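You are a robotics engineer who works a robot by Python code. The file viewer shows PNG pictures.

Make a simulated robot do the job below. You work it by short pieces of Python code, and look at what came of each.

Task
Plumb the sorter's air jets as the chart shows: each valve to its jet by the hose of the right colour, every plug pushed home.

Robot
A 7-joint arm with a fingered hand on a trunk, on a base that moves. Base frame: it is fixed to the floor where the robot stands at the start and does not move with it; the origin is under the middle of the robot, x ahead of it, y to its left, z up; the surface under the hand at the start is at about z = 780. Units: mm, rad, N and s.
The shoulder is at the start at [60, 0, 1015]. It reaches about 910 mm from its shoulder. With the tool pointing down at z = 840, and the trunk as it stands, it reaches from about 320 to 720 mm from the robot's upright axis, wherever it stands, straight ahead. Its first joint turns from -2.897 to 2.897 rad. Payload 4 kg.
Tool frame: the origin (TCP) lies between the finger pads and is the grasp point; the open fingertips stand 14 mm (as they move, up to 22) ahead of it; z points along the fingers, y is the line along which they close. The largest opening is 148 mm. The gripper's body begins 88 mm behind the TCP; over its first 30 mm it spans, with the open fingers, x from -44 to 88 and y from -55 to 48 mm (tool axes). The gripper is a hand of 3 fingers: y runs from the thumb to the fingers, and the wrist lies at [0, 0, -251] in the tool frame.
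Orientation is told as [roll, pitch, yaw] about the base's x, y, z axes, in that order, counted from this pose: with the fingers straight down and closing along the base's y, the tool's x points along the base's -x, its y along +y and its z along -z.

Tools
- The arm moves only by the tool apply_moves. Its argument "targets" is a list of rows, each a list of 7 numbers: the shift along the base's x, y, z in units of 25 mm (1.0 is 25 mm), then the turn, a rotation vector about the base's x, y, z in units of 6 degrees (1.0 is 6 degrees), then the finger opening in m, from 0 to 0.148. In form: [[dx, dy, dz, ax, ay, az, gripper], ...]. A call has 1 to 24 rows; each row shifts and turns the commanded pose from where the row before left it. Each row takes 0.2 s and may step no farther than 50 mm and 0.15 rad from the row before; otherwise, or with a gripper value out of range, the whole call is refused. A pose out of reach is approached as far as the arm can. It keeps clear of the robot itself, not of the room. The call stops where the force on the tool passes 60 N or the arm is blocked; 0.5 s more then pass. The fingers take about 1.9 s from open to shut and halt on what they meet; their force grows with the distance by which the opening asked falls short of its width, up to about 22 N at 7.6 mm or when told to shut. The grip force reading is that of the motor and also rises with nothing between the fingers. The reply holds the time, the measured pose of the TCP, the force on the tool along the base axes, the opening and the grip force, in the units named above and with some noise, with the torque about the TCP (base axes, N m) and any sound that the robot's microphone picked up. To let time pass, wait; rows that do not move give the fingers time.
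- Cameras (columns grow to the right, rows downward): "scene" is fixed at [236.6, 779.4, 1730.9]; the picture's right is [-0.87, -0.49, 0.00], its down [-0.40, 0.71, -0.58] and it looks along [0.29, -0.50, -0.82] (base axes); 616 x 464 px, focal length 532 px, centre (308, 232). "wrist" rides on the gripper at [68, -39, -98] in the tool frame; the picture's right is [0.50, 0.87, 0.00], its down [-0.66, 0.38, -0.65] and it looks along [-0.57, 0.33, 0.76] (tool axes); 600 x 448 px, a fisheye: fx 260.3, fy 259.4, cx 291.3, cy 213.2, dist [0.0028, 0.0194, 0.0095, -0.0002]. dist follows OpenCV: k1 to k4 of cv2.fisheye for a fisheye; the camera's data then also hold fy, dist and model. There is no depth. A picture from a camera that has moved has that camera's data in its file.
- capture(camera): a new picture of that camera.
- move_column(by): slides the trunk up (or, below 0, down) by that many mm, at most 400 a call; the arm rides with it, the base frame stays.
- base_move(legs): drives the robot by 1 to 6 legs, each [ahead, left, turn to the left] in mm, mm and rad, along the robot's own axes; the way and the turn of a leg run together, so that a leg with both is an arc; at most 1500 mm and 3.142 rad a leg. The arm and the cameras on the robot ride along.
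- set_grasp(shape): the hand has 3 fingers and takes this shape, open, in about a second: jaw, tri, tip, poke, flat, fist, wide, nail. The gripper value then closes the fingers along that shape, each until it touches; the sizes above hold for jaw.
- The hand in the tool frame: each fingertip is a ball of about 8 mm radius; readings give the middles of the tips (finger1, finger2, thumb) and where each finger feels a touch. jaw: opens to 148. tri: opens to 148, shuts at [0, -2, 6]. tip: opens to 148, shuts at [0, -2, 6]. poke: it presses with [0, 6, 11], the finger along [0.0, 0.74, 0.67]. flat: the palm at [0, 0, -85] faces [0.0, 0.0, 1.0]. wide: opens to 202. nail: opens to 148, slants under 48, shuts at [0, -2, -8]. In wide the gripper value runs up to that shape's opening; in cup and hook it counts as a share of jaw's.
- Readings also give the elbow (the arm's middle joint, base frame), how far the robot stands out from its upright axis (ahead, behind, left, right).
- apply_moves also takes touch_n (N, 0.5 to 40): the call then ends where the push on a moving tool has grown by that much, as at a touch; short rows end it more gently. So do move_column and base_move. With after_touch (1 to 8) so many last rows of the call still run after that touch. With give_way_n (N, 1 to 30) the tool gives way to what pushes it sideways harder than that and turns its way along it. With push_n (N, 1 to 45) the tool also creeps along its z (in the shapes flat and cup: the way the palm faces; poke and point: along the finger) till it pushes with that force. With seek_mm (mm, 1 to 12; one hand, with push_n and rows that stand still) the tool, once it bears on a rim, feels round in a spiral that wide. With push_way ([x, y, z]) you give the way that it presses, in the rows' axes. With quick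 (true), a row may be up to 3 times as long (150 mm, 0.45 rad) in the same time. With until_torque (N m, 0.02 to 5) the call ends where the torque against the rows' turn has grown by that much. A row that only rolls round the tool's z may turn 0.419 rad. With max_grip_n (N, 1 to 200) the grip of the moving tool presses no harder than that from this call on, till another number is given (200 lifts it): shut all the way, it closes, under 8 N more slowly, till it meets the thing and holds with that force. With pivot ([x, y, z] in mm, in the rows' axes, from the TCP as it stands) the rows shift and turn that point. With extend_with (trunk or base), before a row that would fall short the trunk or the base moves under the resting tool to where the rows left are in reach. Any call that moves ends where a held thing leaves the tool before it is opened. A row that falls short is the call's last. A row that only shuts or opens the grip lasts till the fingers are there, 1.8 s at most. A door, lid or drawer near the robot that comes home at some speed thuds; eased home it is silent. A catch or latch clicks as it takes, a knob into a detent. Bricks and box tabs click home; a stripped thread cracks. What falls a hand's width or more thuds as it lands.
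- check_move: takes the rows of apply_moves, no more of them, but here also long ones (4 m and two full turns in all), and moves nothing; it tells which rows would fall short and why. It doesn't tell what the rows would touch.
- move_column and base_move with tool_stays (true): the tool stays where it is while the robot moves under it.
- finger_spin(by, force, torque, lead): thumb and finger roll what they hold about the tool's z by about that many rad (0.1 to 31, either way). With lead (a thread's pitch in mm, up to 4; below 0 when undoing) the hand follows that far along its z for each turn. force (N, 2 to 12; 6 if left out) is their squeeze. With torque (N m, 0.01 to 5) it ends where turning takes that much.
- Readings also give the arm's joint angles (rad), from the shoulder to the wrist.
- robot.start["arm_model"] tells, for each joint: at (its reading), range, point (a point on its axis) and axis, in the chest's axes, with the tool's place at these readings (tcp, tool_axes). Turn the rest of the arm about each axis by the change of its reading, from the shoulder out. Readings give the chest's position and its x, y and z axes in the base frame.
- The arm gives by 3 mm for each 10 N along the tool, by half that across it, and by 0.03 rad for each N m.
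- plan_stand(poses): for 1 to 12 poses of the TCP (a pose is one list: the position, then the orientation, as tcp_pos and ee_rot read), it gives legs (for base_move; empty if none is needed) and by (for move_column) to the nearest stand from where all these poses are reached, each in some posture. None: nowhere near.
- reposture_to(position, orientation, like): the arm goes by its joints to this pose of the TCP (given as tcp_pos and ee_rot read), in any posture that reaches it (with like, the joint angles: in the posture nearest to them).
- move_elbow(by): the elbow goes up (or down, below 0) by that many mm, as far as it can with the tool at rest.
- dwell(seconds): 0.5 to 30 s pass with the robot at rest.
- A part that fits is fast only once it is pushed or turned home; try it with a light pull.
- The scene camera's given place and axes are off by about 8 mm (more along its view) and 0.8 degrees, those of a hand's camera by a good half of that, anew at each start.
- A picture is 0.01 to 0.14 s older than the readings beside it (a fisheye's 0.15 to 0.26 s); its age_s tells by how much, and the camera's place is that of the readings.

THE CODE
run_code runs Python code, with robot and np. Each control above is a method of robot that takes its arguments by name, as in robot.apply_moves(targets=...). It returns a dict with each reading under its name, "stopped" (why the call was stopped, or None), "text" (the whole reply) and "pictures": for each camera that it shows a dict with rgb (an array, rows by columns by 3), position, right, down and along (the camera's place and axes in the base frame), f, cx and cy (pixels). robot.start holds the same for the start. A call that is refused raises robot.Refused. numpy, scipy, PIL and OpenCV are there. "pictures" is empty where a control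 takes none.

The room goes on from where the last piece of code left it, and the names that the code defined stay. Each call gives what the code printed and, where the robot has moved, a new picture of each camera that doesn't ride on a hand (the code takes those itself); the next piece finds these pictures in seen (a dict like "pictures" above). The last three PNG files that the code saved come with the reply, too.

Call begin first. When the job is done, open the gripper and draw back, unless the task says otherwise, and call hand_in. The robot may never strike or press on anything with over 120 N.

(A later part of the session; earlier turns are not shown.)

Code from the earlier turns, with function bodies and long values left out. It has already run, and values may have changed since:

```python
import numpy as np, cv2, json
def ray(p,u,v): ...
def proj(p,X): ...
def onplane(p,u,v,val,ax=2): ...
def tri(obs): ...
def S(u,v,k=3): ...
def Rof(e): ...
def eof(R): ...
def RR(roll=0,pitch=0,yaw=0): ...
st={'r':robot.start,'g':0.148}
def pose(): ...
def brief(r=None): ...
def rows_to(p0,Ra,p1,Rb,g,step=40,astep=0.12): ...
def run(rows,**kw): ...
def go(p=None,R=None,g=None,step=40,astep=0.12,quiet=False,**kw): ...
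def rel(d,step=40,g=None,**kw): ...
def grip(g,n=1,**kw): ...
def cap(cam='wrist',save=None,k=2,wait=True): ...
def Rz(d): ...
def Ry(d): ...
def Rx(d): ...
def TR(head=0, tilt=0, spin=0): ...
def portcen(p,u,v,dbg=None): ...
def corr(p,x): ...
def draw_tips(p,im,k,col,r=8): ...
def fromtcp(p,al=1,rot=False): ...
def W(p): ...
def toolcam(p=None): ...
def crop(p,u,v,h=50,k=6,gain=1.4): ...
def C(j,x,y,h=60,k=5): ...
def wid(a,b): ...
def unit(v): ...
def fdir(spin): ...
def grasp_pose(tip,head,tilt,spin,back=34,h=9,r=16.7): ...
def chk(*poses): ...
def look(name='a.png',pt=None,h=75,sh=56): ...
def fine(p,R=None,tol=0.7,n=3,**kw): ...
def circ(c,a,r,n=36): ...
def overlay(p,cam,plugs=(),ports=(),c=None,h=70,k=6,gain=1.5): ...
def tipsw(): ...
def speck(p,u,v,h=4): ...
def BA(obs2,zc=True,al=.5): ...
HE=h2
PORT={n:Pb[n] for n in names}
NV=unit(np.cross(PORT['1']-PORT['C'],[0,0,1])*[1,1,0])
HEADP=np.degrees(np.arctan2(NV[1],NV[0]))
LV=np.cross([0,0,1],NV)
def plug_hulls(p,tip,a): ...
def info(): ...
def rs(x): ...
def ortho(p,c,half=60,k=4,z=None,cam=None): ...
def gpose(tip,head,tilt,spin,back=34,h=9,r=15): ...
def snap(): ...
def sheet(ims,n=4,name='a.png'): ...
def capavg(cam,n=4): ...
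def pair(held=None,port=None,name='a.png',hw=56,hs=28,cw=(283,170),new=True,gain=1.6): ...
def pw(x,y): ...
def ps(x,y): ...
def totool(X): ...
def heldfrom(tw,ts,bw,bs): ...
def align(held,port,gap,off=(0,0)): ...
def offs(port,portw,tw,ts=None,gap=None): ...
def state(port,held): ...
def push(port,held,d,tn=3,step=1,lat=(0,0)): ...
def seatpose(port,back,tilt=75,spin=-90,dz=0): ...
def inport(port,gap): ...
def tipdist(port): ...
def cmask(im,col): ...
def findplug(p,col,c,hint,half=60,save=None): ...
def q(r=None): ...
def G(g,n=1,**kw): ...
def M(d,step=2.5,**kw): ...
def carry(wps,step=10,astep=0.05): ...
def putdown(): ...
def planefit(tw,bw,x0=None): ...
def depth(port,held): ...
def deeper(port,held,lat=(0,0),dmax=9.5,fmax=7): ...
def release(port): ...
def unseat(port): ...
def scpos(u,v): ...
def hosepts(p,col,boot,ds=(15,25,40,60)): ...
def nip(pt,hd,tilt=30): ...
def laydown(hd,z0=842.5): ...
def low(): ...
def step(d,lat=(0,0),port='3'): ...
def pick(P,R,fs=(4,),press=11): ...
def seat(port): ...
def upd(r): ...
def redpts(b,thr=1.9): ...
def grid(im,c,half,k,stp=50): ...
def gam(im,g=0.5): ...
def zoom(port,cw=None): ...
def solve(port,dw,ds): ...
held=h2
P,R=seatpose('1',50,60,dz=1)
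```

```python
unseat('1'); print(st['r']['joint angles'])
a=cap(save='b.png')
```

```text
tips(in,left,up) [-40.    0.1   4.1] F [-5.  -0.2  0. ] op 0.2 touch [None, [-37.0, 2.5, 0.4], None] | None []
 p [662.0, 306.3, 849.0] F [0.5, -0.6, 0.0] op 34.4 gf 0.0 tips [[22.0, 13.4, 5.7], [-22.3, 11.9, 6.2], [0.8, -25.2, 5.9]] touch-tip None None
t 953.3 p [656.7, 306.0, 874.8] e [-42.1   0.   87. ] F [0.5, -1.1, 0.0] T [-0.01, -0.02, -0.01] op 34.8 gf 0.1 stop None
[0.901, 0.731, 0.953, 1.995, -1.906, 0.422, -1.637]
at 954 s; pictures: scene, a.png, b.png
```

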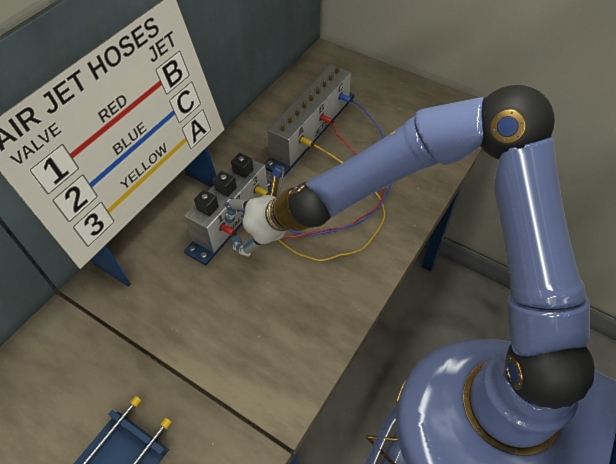

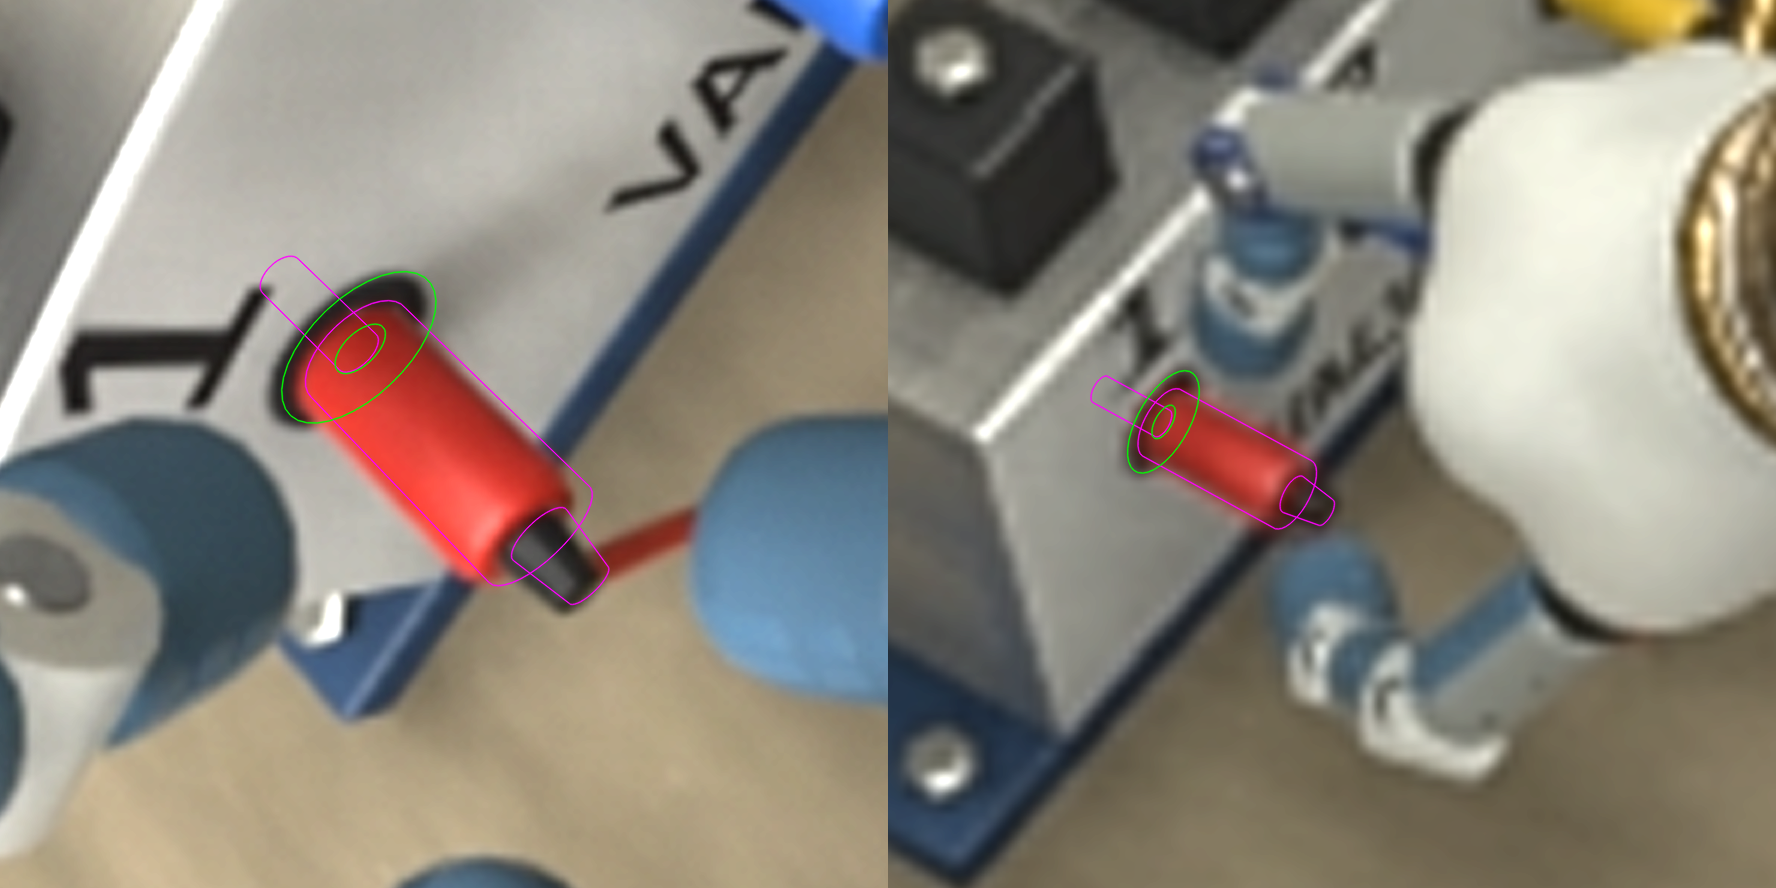

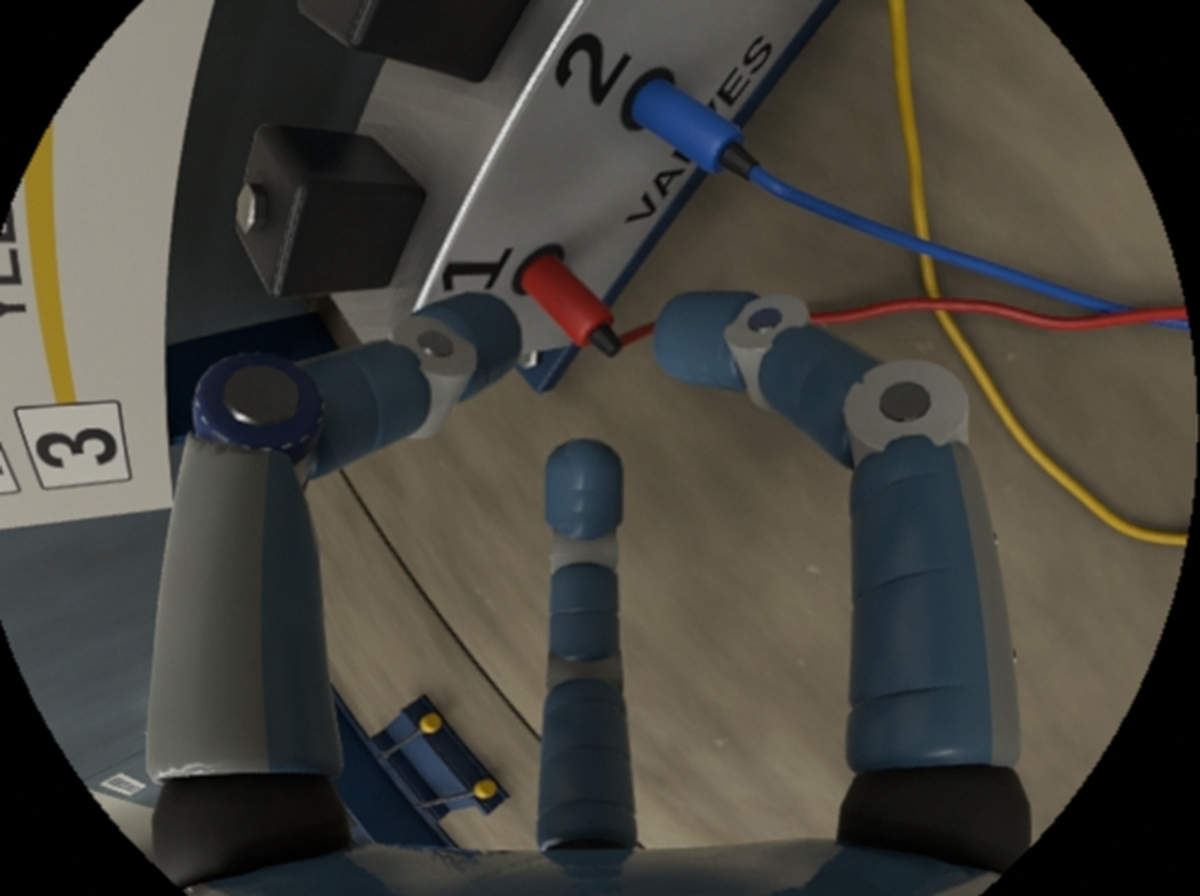

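```python
def insp(port):
    R=TR(HEADP,42,-90); P=PORT[port]-NV*52+[0,0,36]
    go(P+[0,0,8],R,step=10,quiet=True,touch_n=3); go(P,R,step=4,quiet=True,touch_n=3)
    upd(robot.dwell(seconds=0.5)); a=capavg('wrist',3); cam=corr(fromtcp(a,1,True),HE); c=proj(cam,PORT[port]-NV*12)
    print(port,pose()[0],c)
    return gam(crop(a,c[0],c[1],h=37,k=8,gain=1.0),0.55)
INS={}
for p_ in '123': INS[p_]=insp(p_)
sheet([INS[p_] for p_ in '123'],n=3)
```

```text
1 [652.9 306.9 879. ] [283.3 142.3]
2 [651.8 245.4 879. ] [284.2 146.6]
3 [648.  188.7 877.9] [285.7 141.7]
at 965 s; pictures: scene, a.png
```

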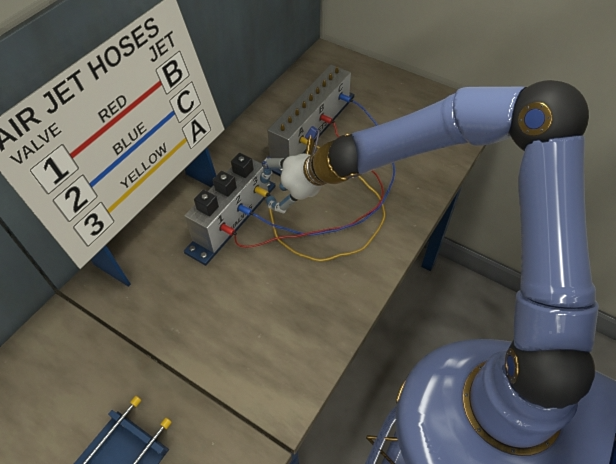

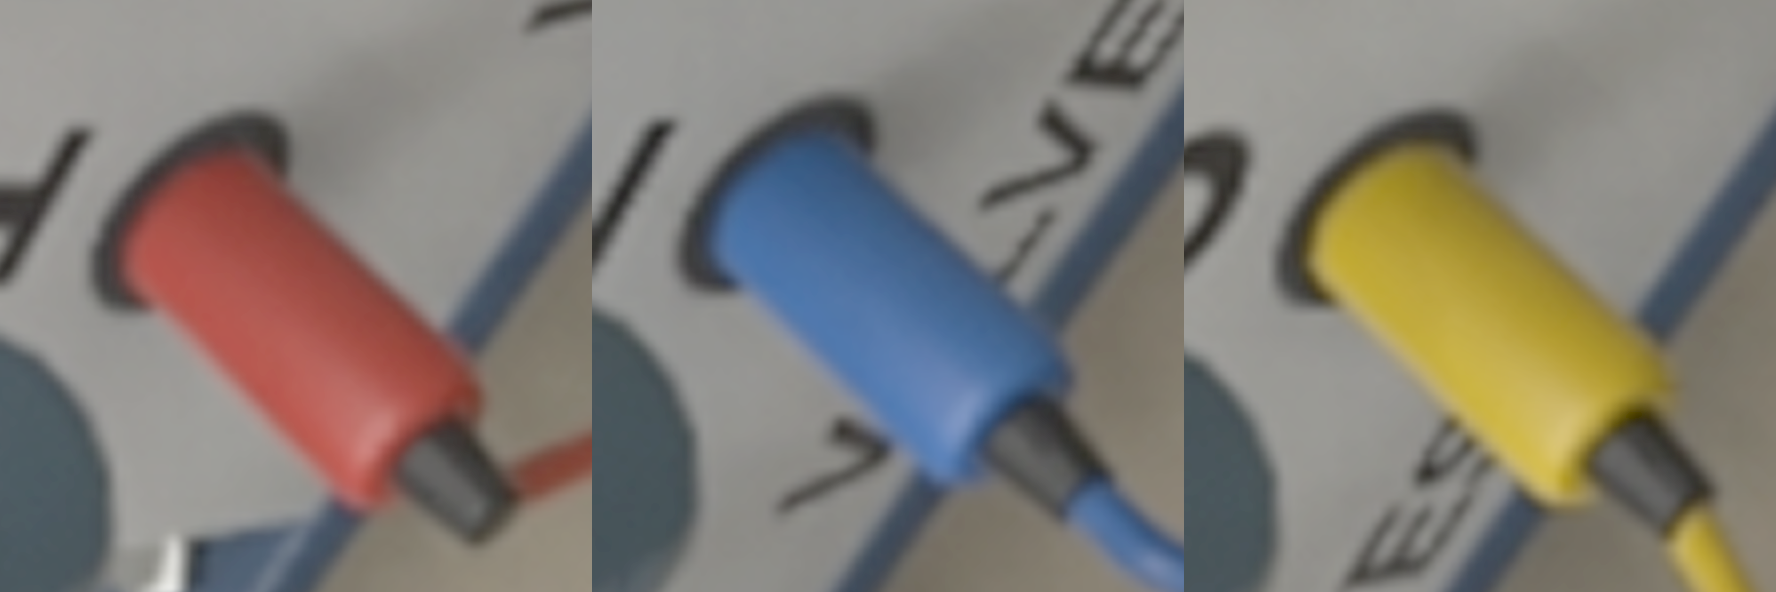

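```python
R=TR(HEADP,58,-90); P=PORT['2']-NV*25.5+[0,0,8.5]
chk((P-NV*25+[0,0,30],R),(P,R))
go(PORT['2']-NV*52+[0,0,42],TR(HEADP,50,-90),step=10,touch_n=3)
G(0.024)
go(P-NV*12+[0,0,14],R,step=4,astep=0.05,touch_n=3)
go(P-NV*5,R,step=2,touch_n=3); G(0.020); go(P,R,step=1.5,touch_n=3)
pair(inport('2',0),'2',cw=(290,175),hw=64,gain=1.8,hs=32); q()
```

```text
2 rows: every row is in reach
fingertips at the last pose, as now bent (base frame): [[675.0, 223.0, 838.0], [678.0, 266.0, 839.0], [696.0, 243.0, 870.0]]
t 967.9 p [652.0, 246.3, 885.4] e [-49.7   0.3  86.6] F [0.9, -0.5, 0.3] T [0.01, -0.02, 0.0] op 34.8 gf 0.0 stop None
 p [652.2, 246.3, 885.1] F [-0.6, -0.2, -0.2] op 23.7 gf 0.0 tips [[16.7, 10.2, 5.5], [-15.8, 9.8, 5.3], [0.1, -20.2, 6.4]] touch-tip None None
t 970.9 p [664.5, 247.2, 866.0] e [-58.2  -0.2  86.9] F [1.0, -0.2, 0.8] T [0.0, 0.01, 0.0] op 23.7 gf 0.2 stop None
t 973.1 p [671.8, 244.0, 850.3] e [-57.8   0.2  86.9] F [-0.3, 0.4, -0.6] T [0.0, 0.02, -0.01] op 23.7 gf 0.1 stop None
 p [671.9, 244.3, 850.2] F [0.2, 0.1, 0.4] op 22.4 gf 0.0 tips [[13.4, 7.6, 4.3], [-13.5, 8.5, 4.7], [-0.6, -17.2, 4.5]] touch-tip None None
t 975.1 p [677.7, 245.1, 850.8] e [-58.3  -0.1  86.4] F [0.3, -0.3, 0.1] T [0.04, 0.05, -0.03] op 19.9 gf 0.1 stop None
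 p [677.8, 245.2, 851.0] F [0.1, 0.1, 1.1] op 19.9 gf 0.1 tips [[14.5, 9.2, 5.8], [-15.5, 9.1, 6.6], [0.2, -18.5, 6.2]] touch-tip None None
at 976 s; pictures: scene, a.png
```

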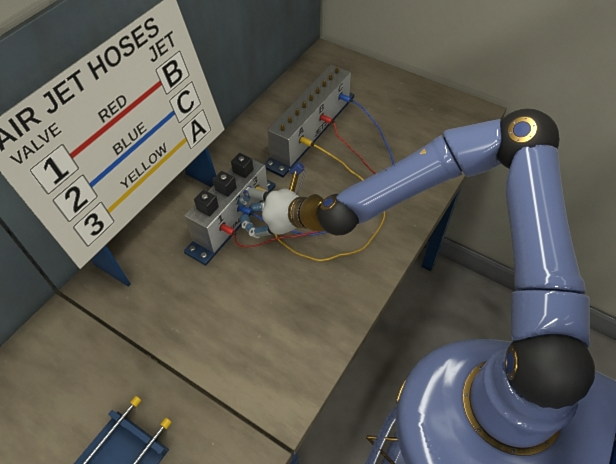

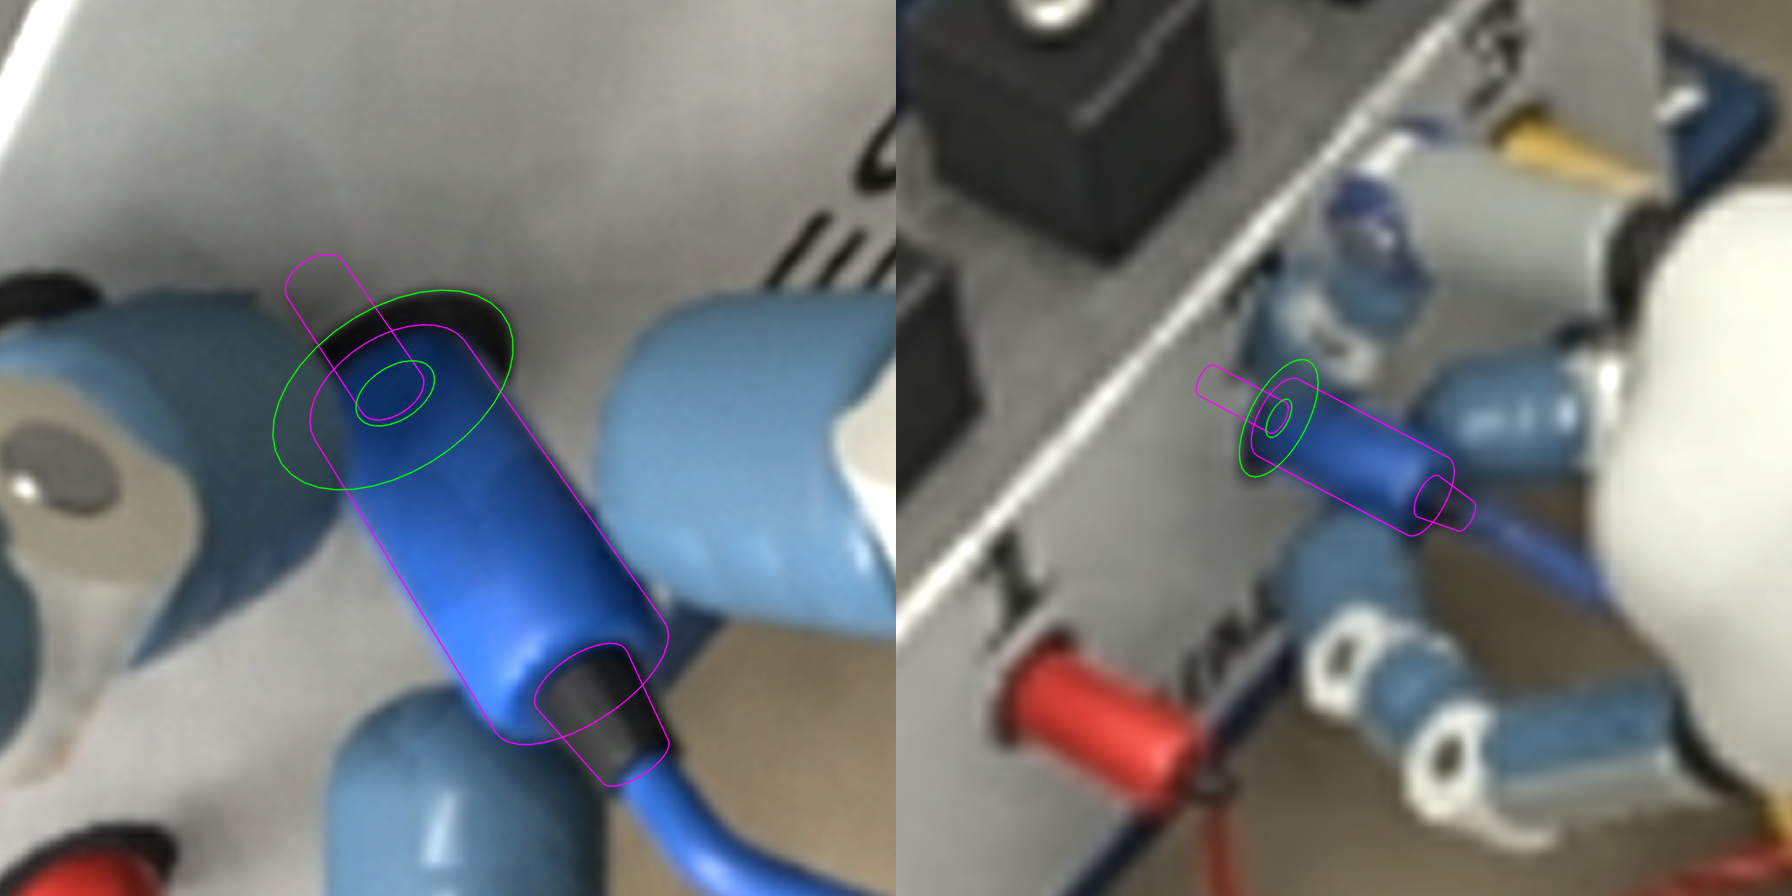

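```python
G(0.0,max_grip_n=10); G(0.0,n=2)
n=0
for i in range(6):
    f,sn=step(-1.0,(0,0),'2'); n+=1
    if f>6: break
upd(robot.dwell(seconds=1)); print('mean pull',np.array(st['r']['mean force'])@NV)
pair(inport('2',0),'2',cw=(290,175),hw=64,gain=1.8,hs=32,name='b.png')
step(0.8*n,(0,0),'2')
G(0.020,n=2); M(-NV*8+[0,0,2],step=2); G(0.03); M(-NV*10+[0,0,22],step=5)
im=insp('2'); sheet([INS['2'],im],n=2)
```

```text
p [678.2, 244.9, 850.9] F [0.9, -1.4, 0.4] op 9.5 gf 7.0 tips [[12.5, 6.0, 5.1], [-13.2, 7.2, 4.5], [0.6, -8.0, 5.2]] touch-tip [[-6.2, 0.6, 0.6], [5.3, 0.0, 0.6], [-1.4, 4.8, 3.2]] None
 p [678.0, 245.0, 851.0] F [-0.7, -0.5, 1.0] op 8.9 gf 6.8 tips [[12.5, 6.0, 5.1], [-12.4, 6.3, 6.2], [0.6, -8.0, 5.2]] touch-tip [[-7.2, 1.6, 0.9], [4.0, 1.0, 0.0], [-2.2, 5.1, 2.9]] None
tips(in,left,up) [-21.1  -0.2   5.7] F [ 2.6 -0.5  0.7] op 8.5 touch [[-22.8, -6.9, 0.3], [-23.1, 6.1, -0.9], [-16.9, 1.1, 6.7]] | None []
tips(in,left,up) [-19.7  -0.3   5.5] F [ 5.1  0.8 -0.5] op 7.6 touch [[-22.2, -6.2, -0.4], [-22.4, 8.3, -1.0], [-15.1, -0.2, 7.0]] | None []
tips(in,left,up) [-20.2  -0.3   5.2] F [ 5.9 -0.4  0.1] op 7.6 touch [[-22.0, -5.8, -0.7], [-22.2, 6.3, -1.4], [-16.1, 0.6, 6.6]] | None []
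tips(in,left,up) [-22.7   0.7   5.3] F [8.3 0.3 1.3] op 7.6 touch [[-24.8, -4.8, -0.3], [-25.7, 7.1, -0.7], [-18.4, 0.6, 6.2]] | None []
mean pull 7.942830659484946
tips(in,left,up) [-22.3   0.7   5.3] F [ 4.5 -0.2  0.1] op 8.1 touch [[-25.1, -5.3, 0.4], [-24.7, 7.2, -1.3], [-18.9, 1.8, 6.8]] | None []
 p [676.3, 246.2, 850.4] F [-0.3, 0.0, 0.3] op 19.8 gf 0.1 tips [[16.0, 8.8, 5.8], [-16.3, 8.6, 6.3], [-0.4, -18.4, 5.8]] touch-tip None None
 p [668.0, 247.1, 852.5] F [-0.5, -0.2, 0.5] op 19.9 gf 0.1 tips [[16.0, 8.8, 5.8], [-16.3, 8.6, 6.3], [-0.4, -18.4, 5.8]] touch-tip None None
 p [668.1, 247.2, 852.4] F [-0.5, -0.2, -0.2] op 29.3 gf 0.1 tips [[19.2, 11.0, 6.3], [-20.0, 10.3, 5.8], [0.5, -23.5, 6.0]] touch-tip None None
 p [658.8, 246.8, 874.6] F [-0.3, 0.1, -0.5] op 29.4 gf 0.1 tips [[19.2, 11.0, 6.3], [-20.0, 10.3, 5.8], [0.5, -23.5, 6.0]] touch-tip None None
2 [650.9 245.6 877.9] [282.4 145.2]
at 991 s; pictures: scene, b.png, a.png
```

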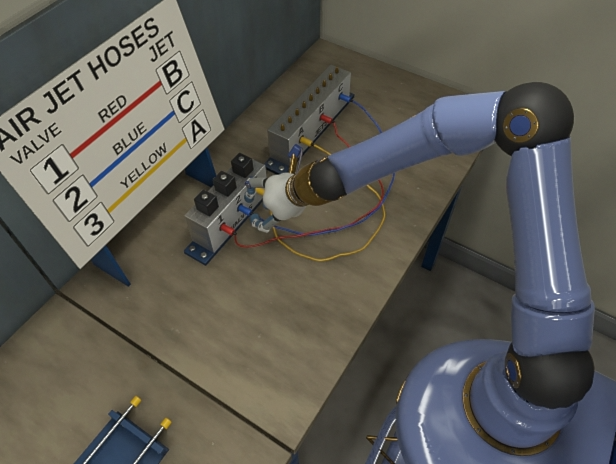

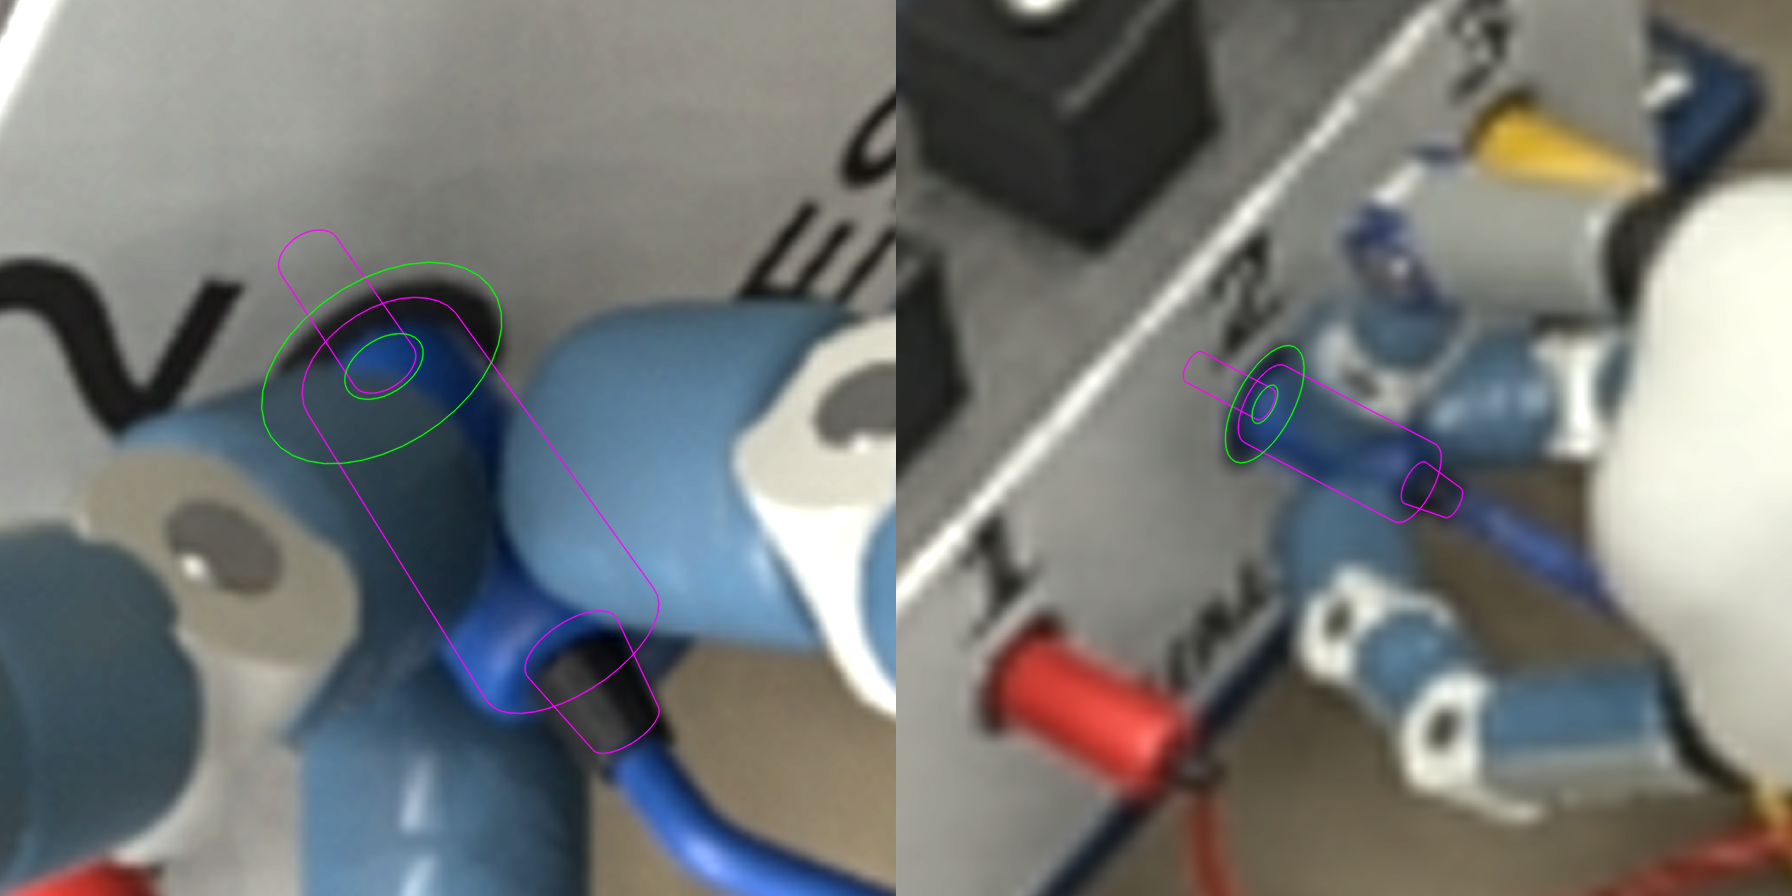

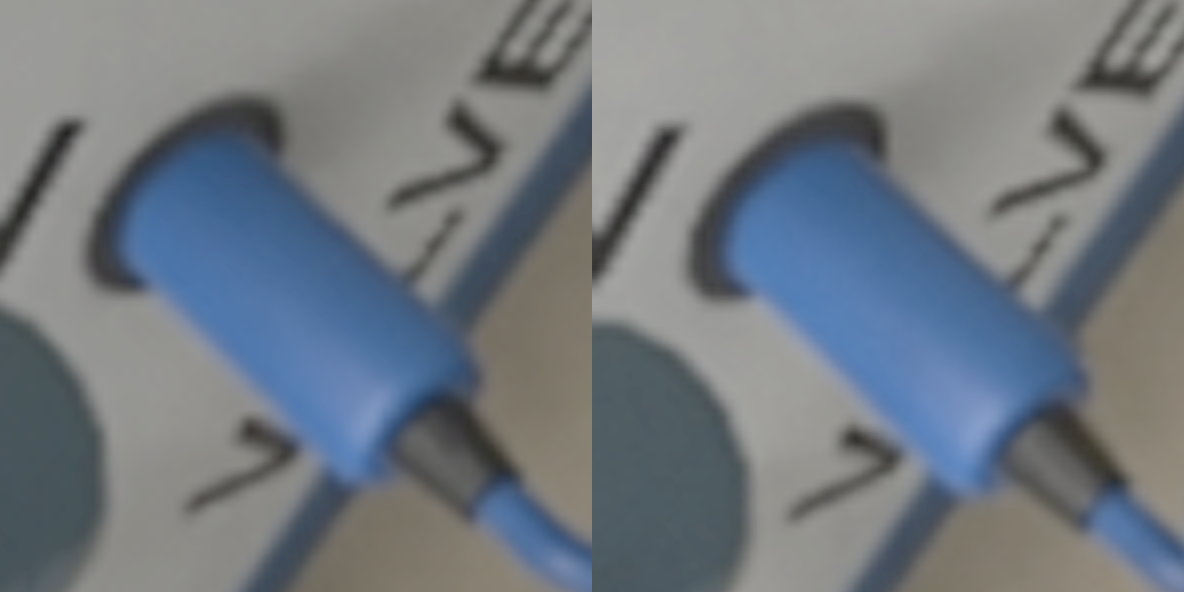

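```python
G(0.028)
P,R=seatpose('2',47,60,dz=1); chk((P,R))
go(P,R,step=4,astep=0.05,touch_n=4); print(st['r']['joint angles'])
G(0.0,max_grip_n=4); G(0.0,n=2); tipdist('2')
for i in range(14):
    F=np.array(st['r'].get('mean force',st['r']['wrist_force']))
    f,sn=step(1.8,(np.clip(F@LV*.25,-.4,.4),np.clip((F[2]-0.7)*.35,-.6,.8)),'2')
    if f<-24 or st['r']['stopped']: break
    p,R_=pose()
    if (p+R_@[0,0,5]-PORT['2'])@NV>-35: break
unseat('2')
```

```text
p [650.9, 245.6, 877.8] F [0.3, 0.6, -0.3] op 27.8 gf 0.0 tips [[19.3, 11.7, 6.0], [-19.0, 12.0, 5.8], [0.0, -22.1, 5.5]] touch-tip None None
1 rows: every row is in reach
fingertips at the last pose, as now bent (base frame): [[650.0, 228.0, 834.0], [652.0, 266.0, 835.0], [668.0, 246.0, 863.0]]
t 993.9 p [651.1, 246.4, 846.9] e [-60.2  -0.2  86.3] F [-0.8, -0.3, 0.1] T [-0.03, -0.01, 0.02] op 27.4 gf 0.1 stop None
[1.239, 1.159, 1.15, 2.145, -2.81, 0.717, -1.286]
 p [649.3, 248.3, 848.4] F [-2.0, 0.3, 1.8] op 0.0 gf 4.5 tips [[7.9, 4.9, 9.0], [-8.3, 6.3, 8.6], [0.3, -6.0, 7.7]] touch-tip None None
 p [649.5, 248.3, 848.2] F [-3.1, 0.6, 0.1] op 0.0 gf 3.7 tips [[7.7, 2.4, 7.8], [-7.0, 4.9, 8.1], [0.7, -4.0, 5.6]] touch-tip None None
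tips(in,left,up) [-49.2   1.3   3.1] F [-3.1  0.4  0.1] op 0.0 touch [] | None []
tips(in,left,up) [-46.6   0.8   1.3] F [-6.   0.3  1.9] op 0.0 touch [] | None []
tips(in,left,up) [-45.6  -0.5   2.2] F [-7.7 -0.5  0.9] op 0.0 touch [] | None []
tips(in,left,up) [-45.3  -0.5   2.5] F [-8.4 -0.8  1.1] op 0.0 touch [] | None []
tips(in,left,up) [-43.7  -0.9   3.4] F [-11.5  -0.9   1.9] op 0.0 touch [None, None, [-37.9, -1.3, 2.3]] | None []
tips(in,left,up) [-43.8  -0.1   4.5] F [-12.6  -1.9   1.2] op 0.0 touch [] | None []
tips(in,left,up) [-43.4  -1.6   3.9] F [-14.3  -1.2   2.4] op 0.0 touch [None, None, [-38.1, -0.8, 1.1]] | None []
tips(in,left,up) [-41.6  -0.6   4.8] F [-20.1  -1.    0.9] op 0.0 touch [None, [-38.7, 3.4, -1.0], [-38.0, 0.8, 2.1]] | None []
tips(in,left,up) [-41.3  -0.6   4.9] F [-21.5  -0.1   1.5] op 0.0 touch [None, [-36.7, 3.0, -2.6], [-36.9, -0.1, 1.4]] | None []
tips(in,left,up) [-41.   -0.4   5.1] F [-24.3  -1.5   2.5] op 0.0 touch [None, [-36.5, 3.6, -1.1], [-37.2, 0.0, 1.7]] | None []
tips(in,left,up) [-44.3  -1.6   4.2] F [-3.8  0.7  0. ] op 0.0 touch [] | None []
 p [654.9, 244.1, 848.6] F [0.4, -0.1, -0.3] op 35.6 gf 0.0 tips [[22.3, 13.3, 5.6], [-21.7, 13.2, 5.7], [-0.2, -25.3, 5.4]] touch-tip None None
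t 1005.8 p [649.4, 245.1, 873.4] e [-42.5   0.3  87.2] F [-0.3, 0.5, -0.7] T [-0.01, -0.02, 0.0] op 35.6 gf 0.0 stop None
at 1006 s; pictures: scene, a.png
```

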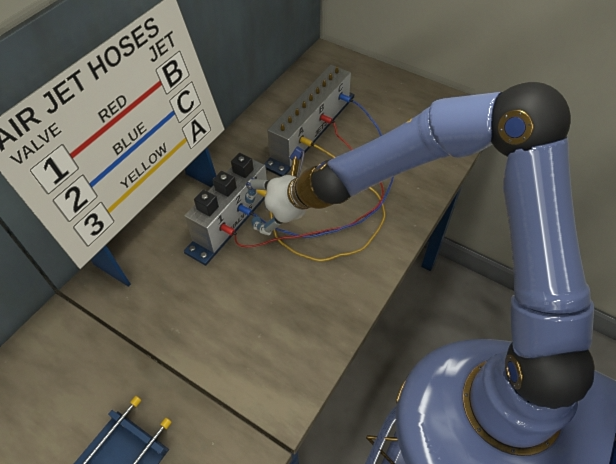

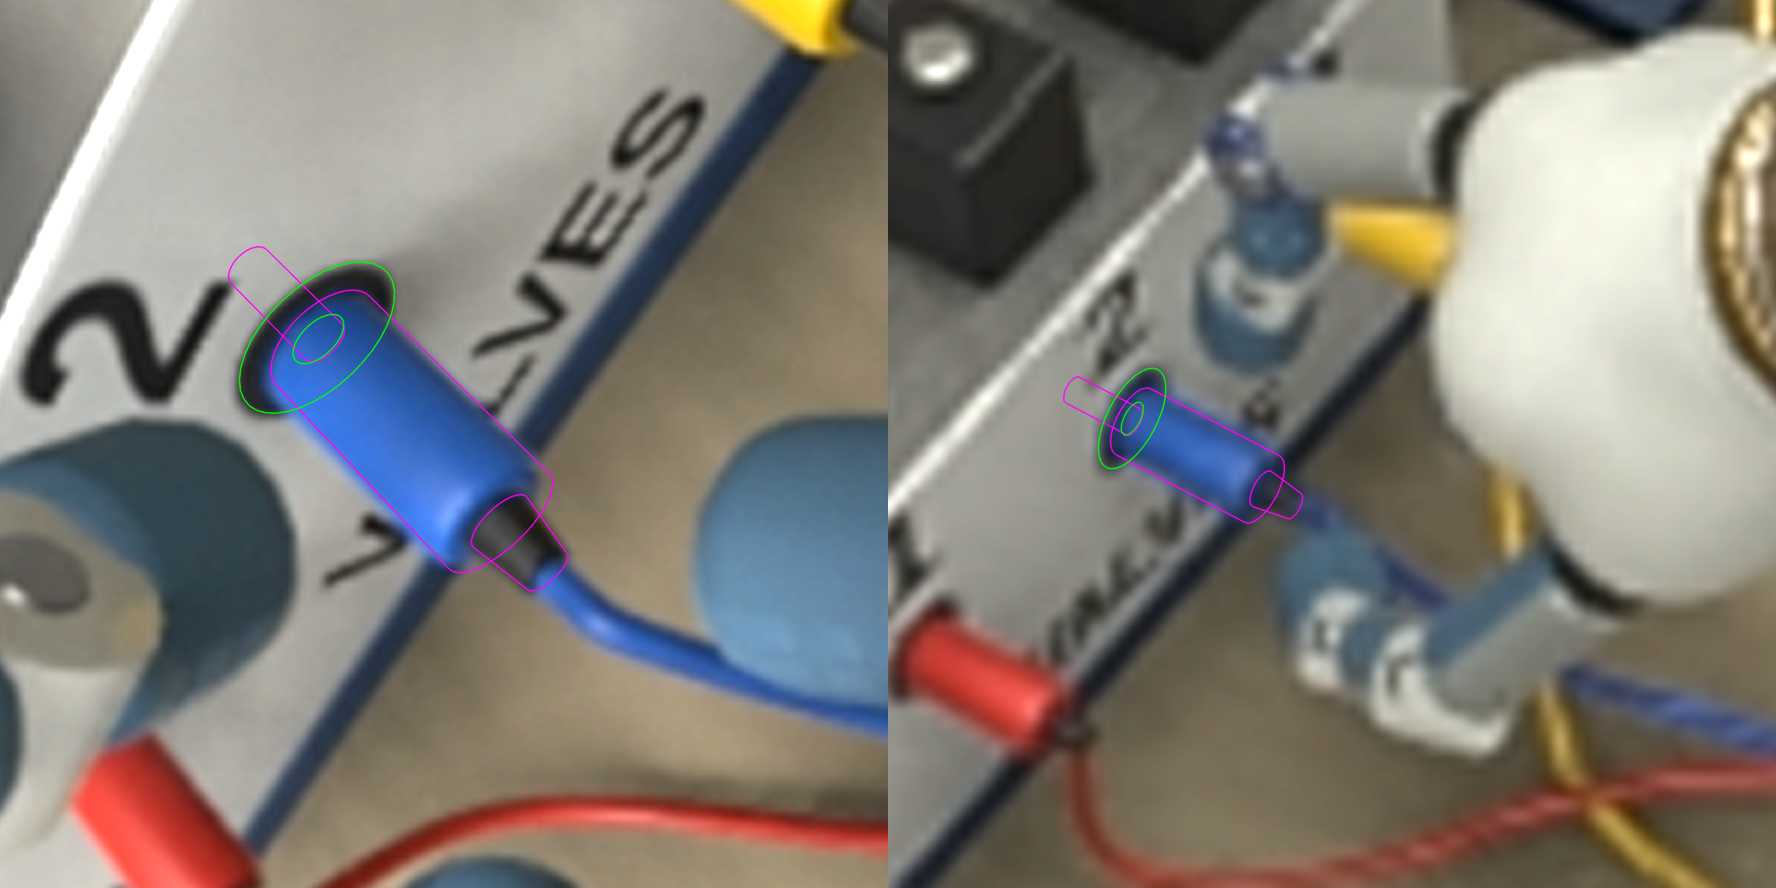

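```python
INS['2']=insp('2')
go([590,300,950],TR(HEADP,36,-90),step=14,astep=0.07)
r=upd(robot.base_move(legs=[[-14,-375,0]])); brief(r); print(r['robot x, y, heading'])
go(PORT['A']-NV*70+[0,0,70],TR(HEADP,42,-90),step=14,astep=0.07); print(st['r']['joint angles'],st['r']['elbow'])
chk(*[(PORT[p_]-NV*52+[0,0,36],TR(HEADP,42,-90)) for p_ in 'ABC'])
for p_ in 'ABC': INS[p_]=insp(p_); print(st['r']['elbow'])
sheet([INS[p_] for p_ in '123ABC'],n=3)
```

```text
2 [650.  247.  879.1] [284.2 142.7]
t 1010.9 p [592.2, 300.2, 950.5] e [-36.    0.4  86.9] F [0.7, 0.5, -0.2] T [0.01, 0.02, -0.01] op 35.6 gf 0.0 stop None
t 1013.8 p [579.6, -80.0, 950.1] e [-36.    0.4  86.5] F [-0.1, -0.1, -0.6] T [-0.04, 0.01, 0.01] op 35.6 gf 0.2 stop None
[6.3, -2.6, 0.003]
t 1015.8 p [619.5, 10.1, 912.6] e [-42.   -0.2  86.5] F [0.1, -0.8, 0.3] T [0.03, 0.0, 0.02] op 35.6 gf 0.0 stop None
[0.55, 0.442, 0.703, 2.084, -1.744, 0.319, -1.459] [221.3, -68.2, 1311.5]
3 rows: every row is in reach
fingertips at the last pose, as now bent (base frame): [[620.0, -195.0, 865.0], [622.0, -152.0, 865.0], [649.0, -175.0, 891.0]]
A [637.2   6.9 878.4] [284.  144.8]
[253.8, -85.2, 1288.1]
B [631.4 -81.3 876.6] [282.8 141.6]
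[230.8, -121.3, 1288.6]
C [ 626.7 -174.1  877.7] [282.4 145.5]
[218.2, -144.2, 1282.8]
at 1030 s; pictures: scene, a.png
```

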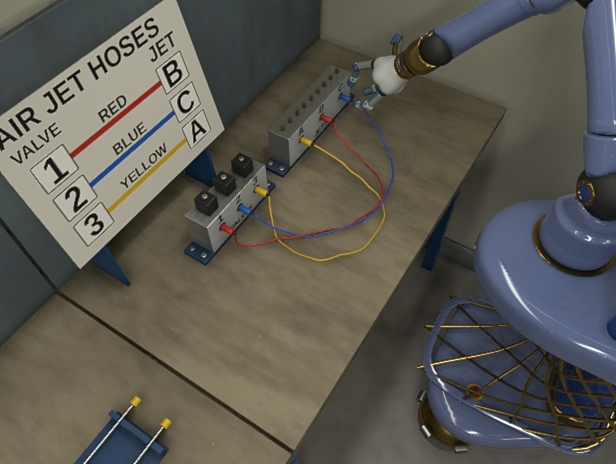

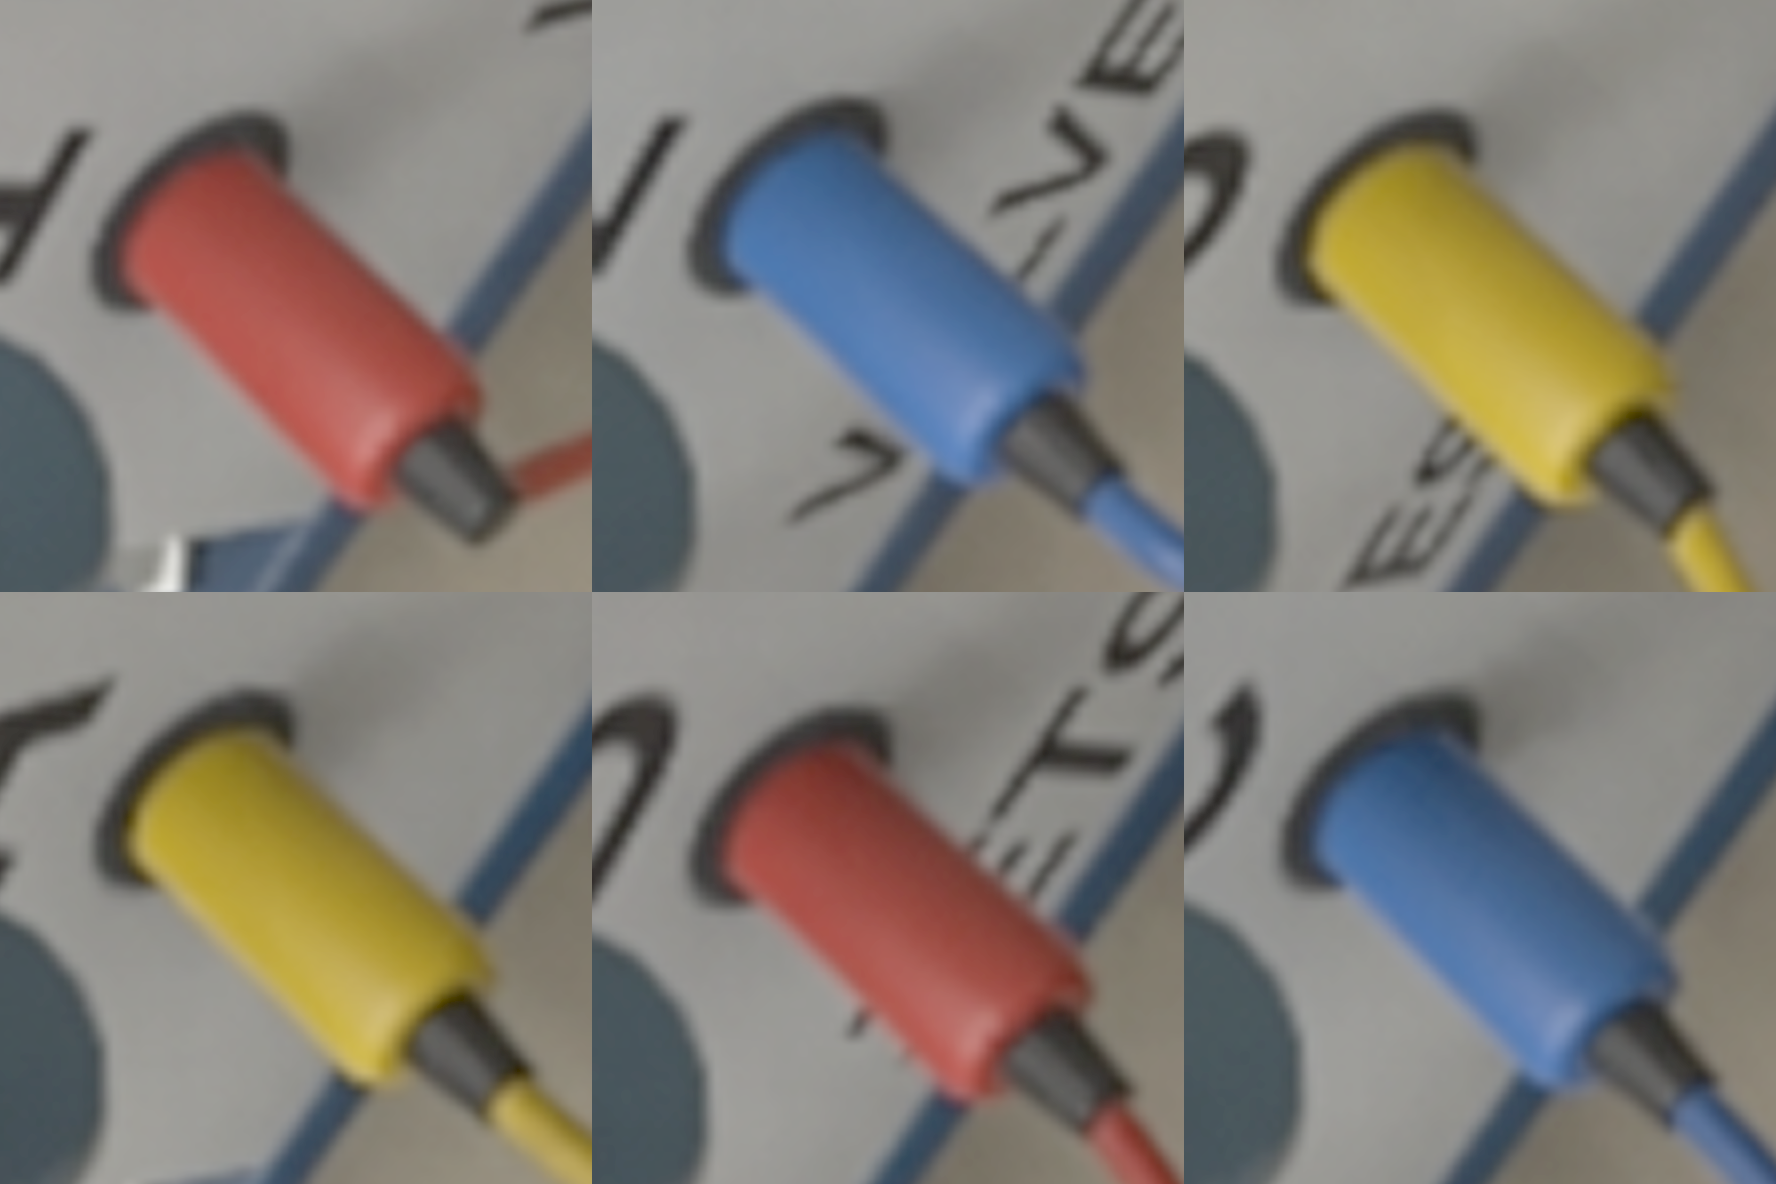

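```python
go([585,-165,940],TR(HEADP,36,-90),step=14,astep=0.07)
go([470,-60,1040],TR(0,20,-90),step=20,astep=0.08)
G(0.11,n=2); upd(robot.dwell(seconds=3)); brief(st['r'])
a=cap(save='a.png'); b=cap('scene',save='b.png',wait=False)
```

```text
t 1032.1 p [584.5, -165.6, 939.7] e [-35.9   0.2  86.6] F [0.7, -0.2, -0.2] T [0.04, -0.03, 0.01] op 35.6 gf 0.0 stop None
t 1035.3 p [471.1, -60.3, 1041.0] e [-20.2   0.   90. ] F [-0.4, -0.2, -0.1] T [0.0, -0.02, 0.0] op 35.6 gf 0.1 stop None
 p [471.1, -60.3, 1041.1] F [-0.3, 0.3, 0.0] op 108.6 gf 0.1 tips [[54.1, 30.4, 5.5], [-54.7, 31.2, 6.3], [-0.4, -62.6, 5.5]] touch-tip None None
t 1039.9 p [471.1, -60.3, 1041.1] e [-20.2   0.1  90. ] F [0.7, 1.2, 0.7] T [0.0, 0.02, 0.01] op 108.6 gf 0.1 stop None
at 1040 s; pictures: scene, a.png, b.png
```

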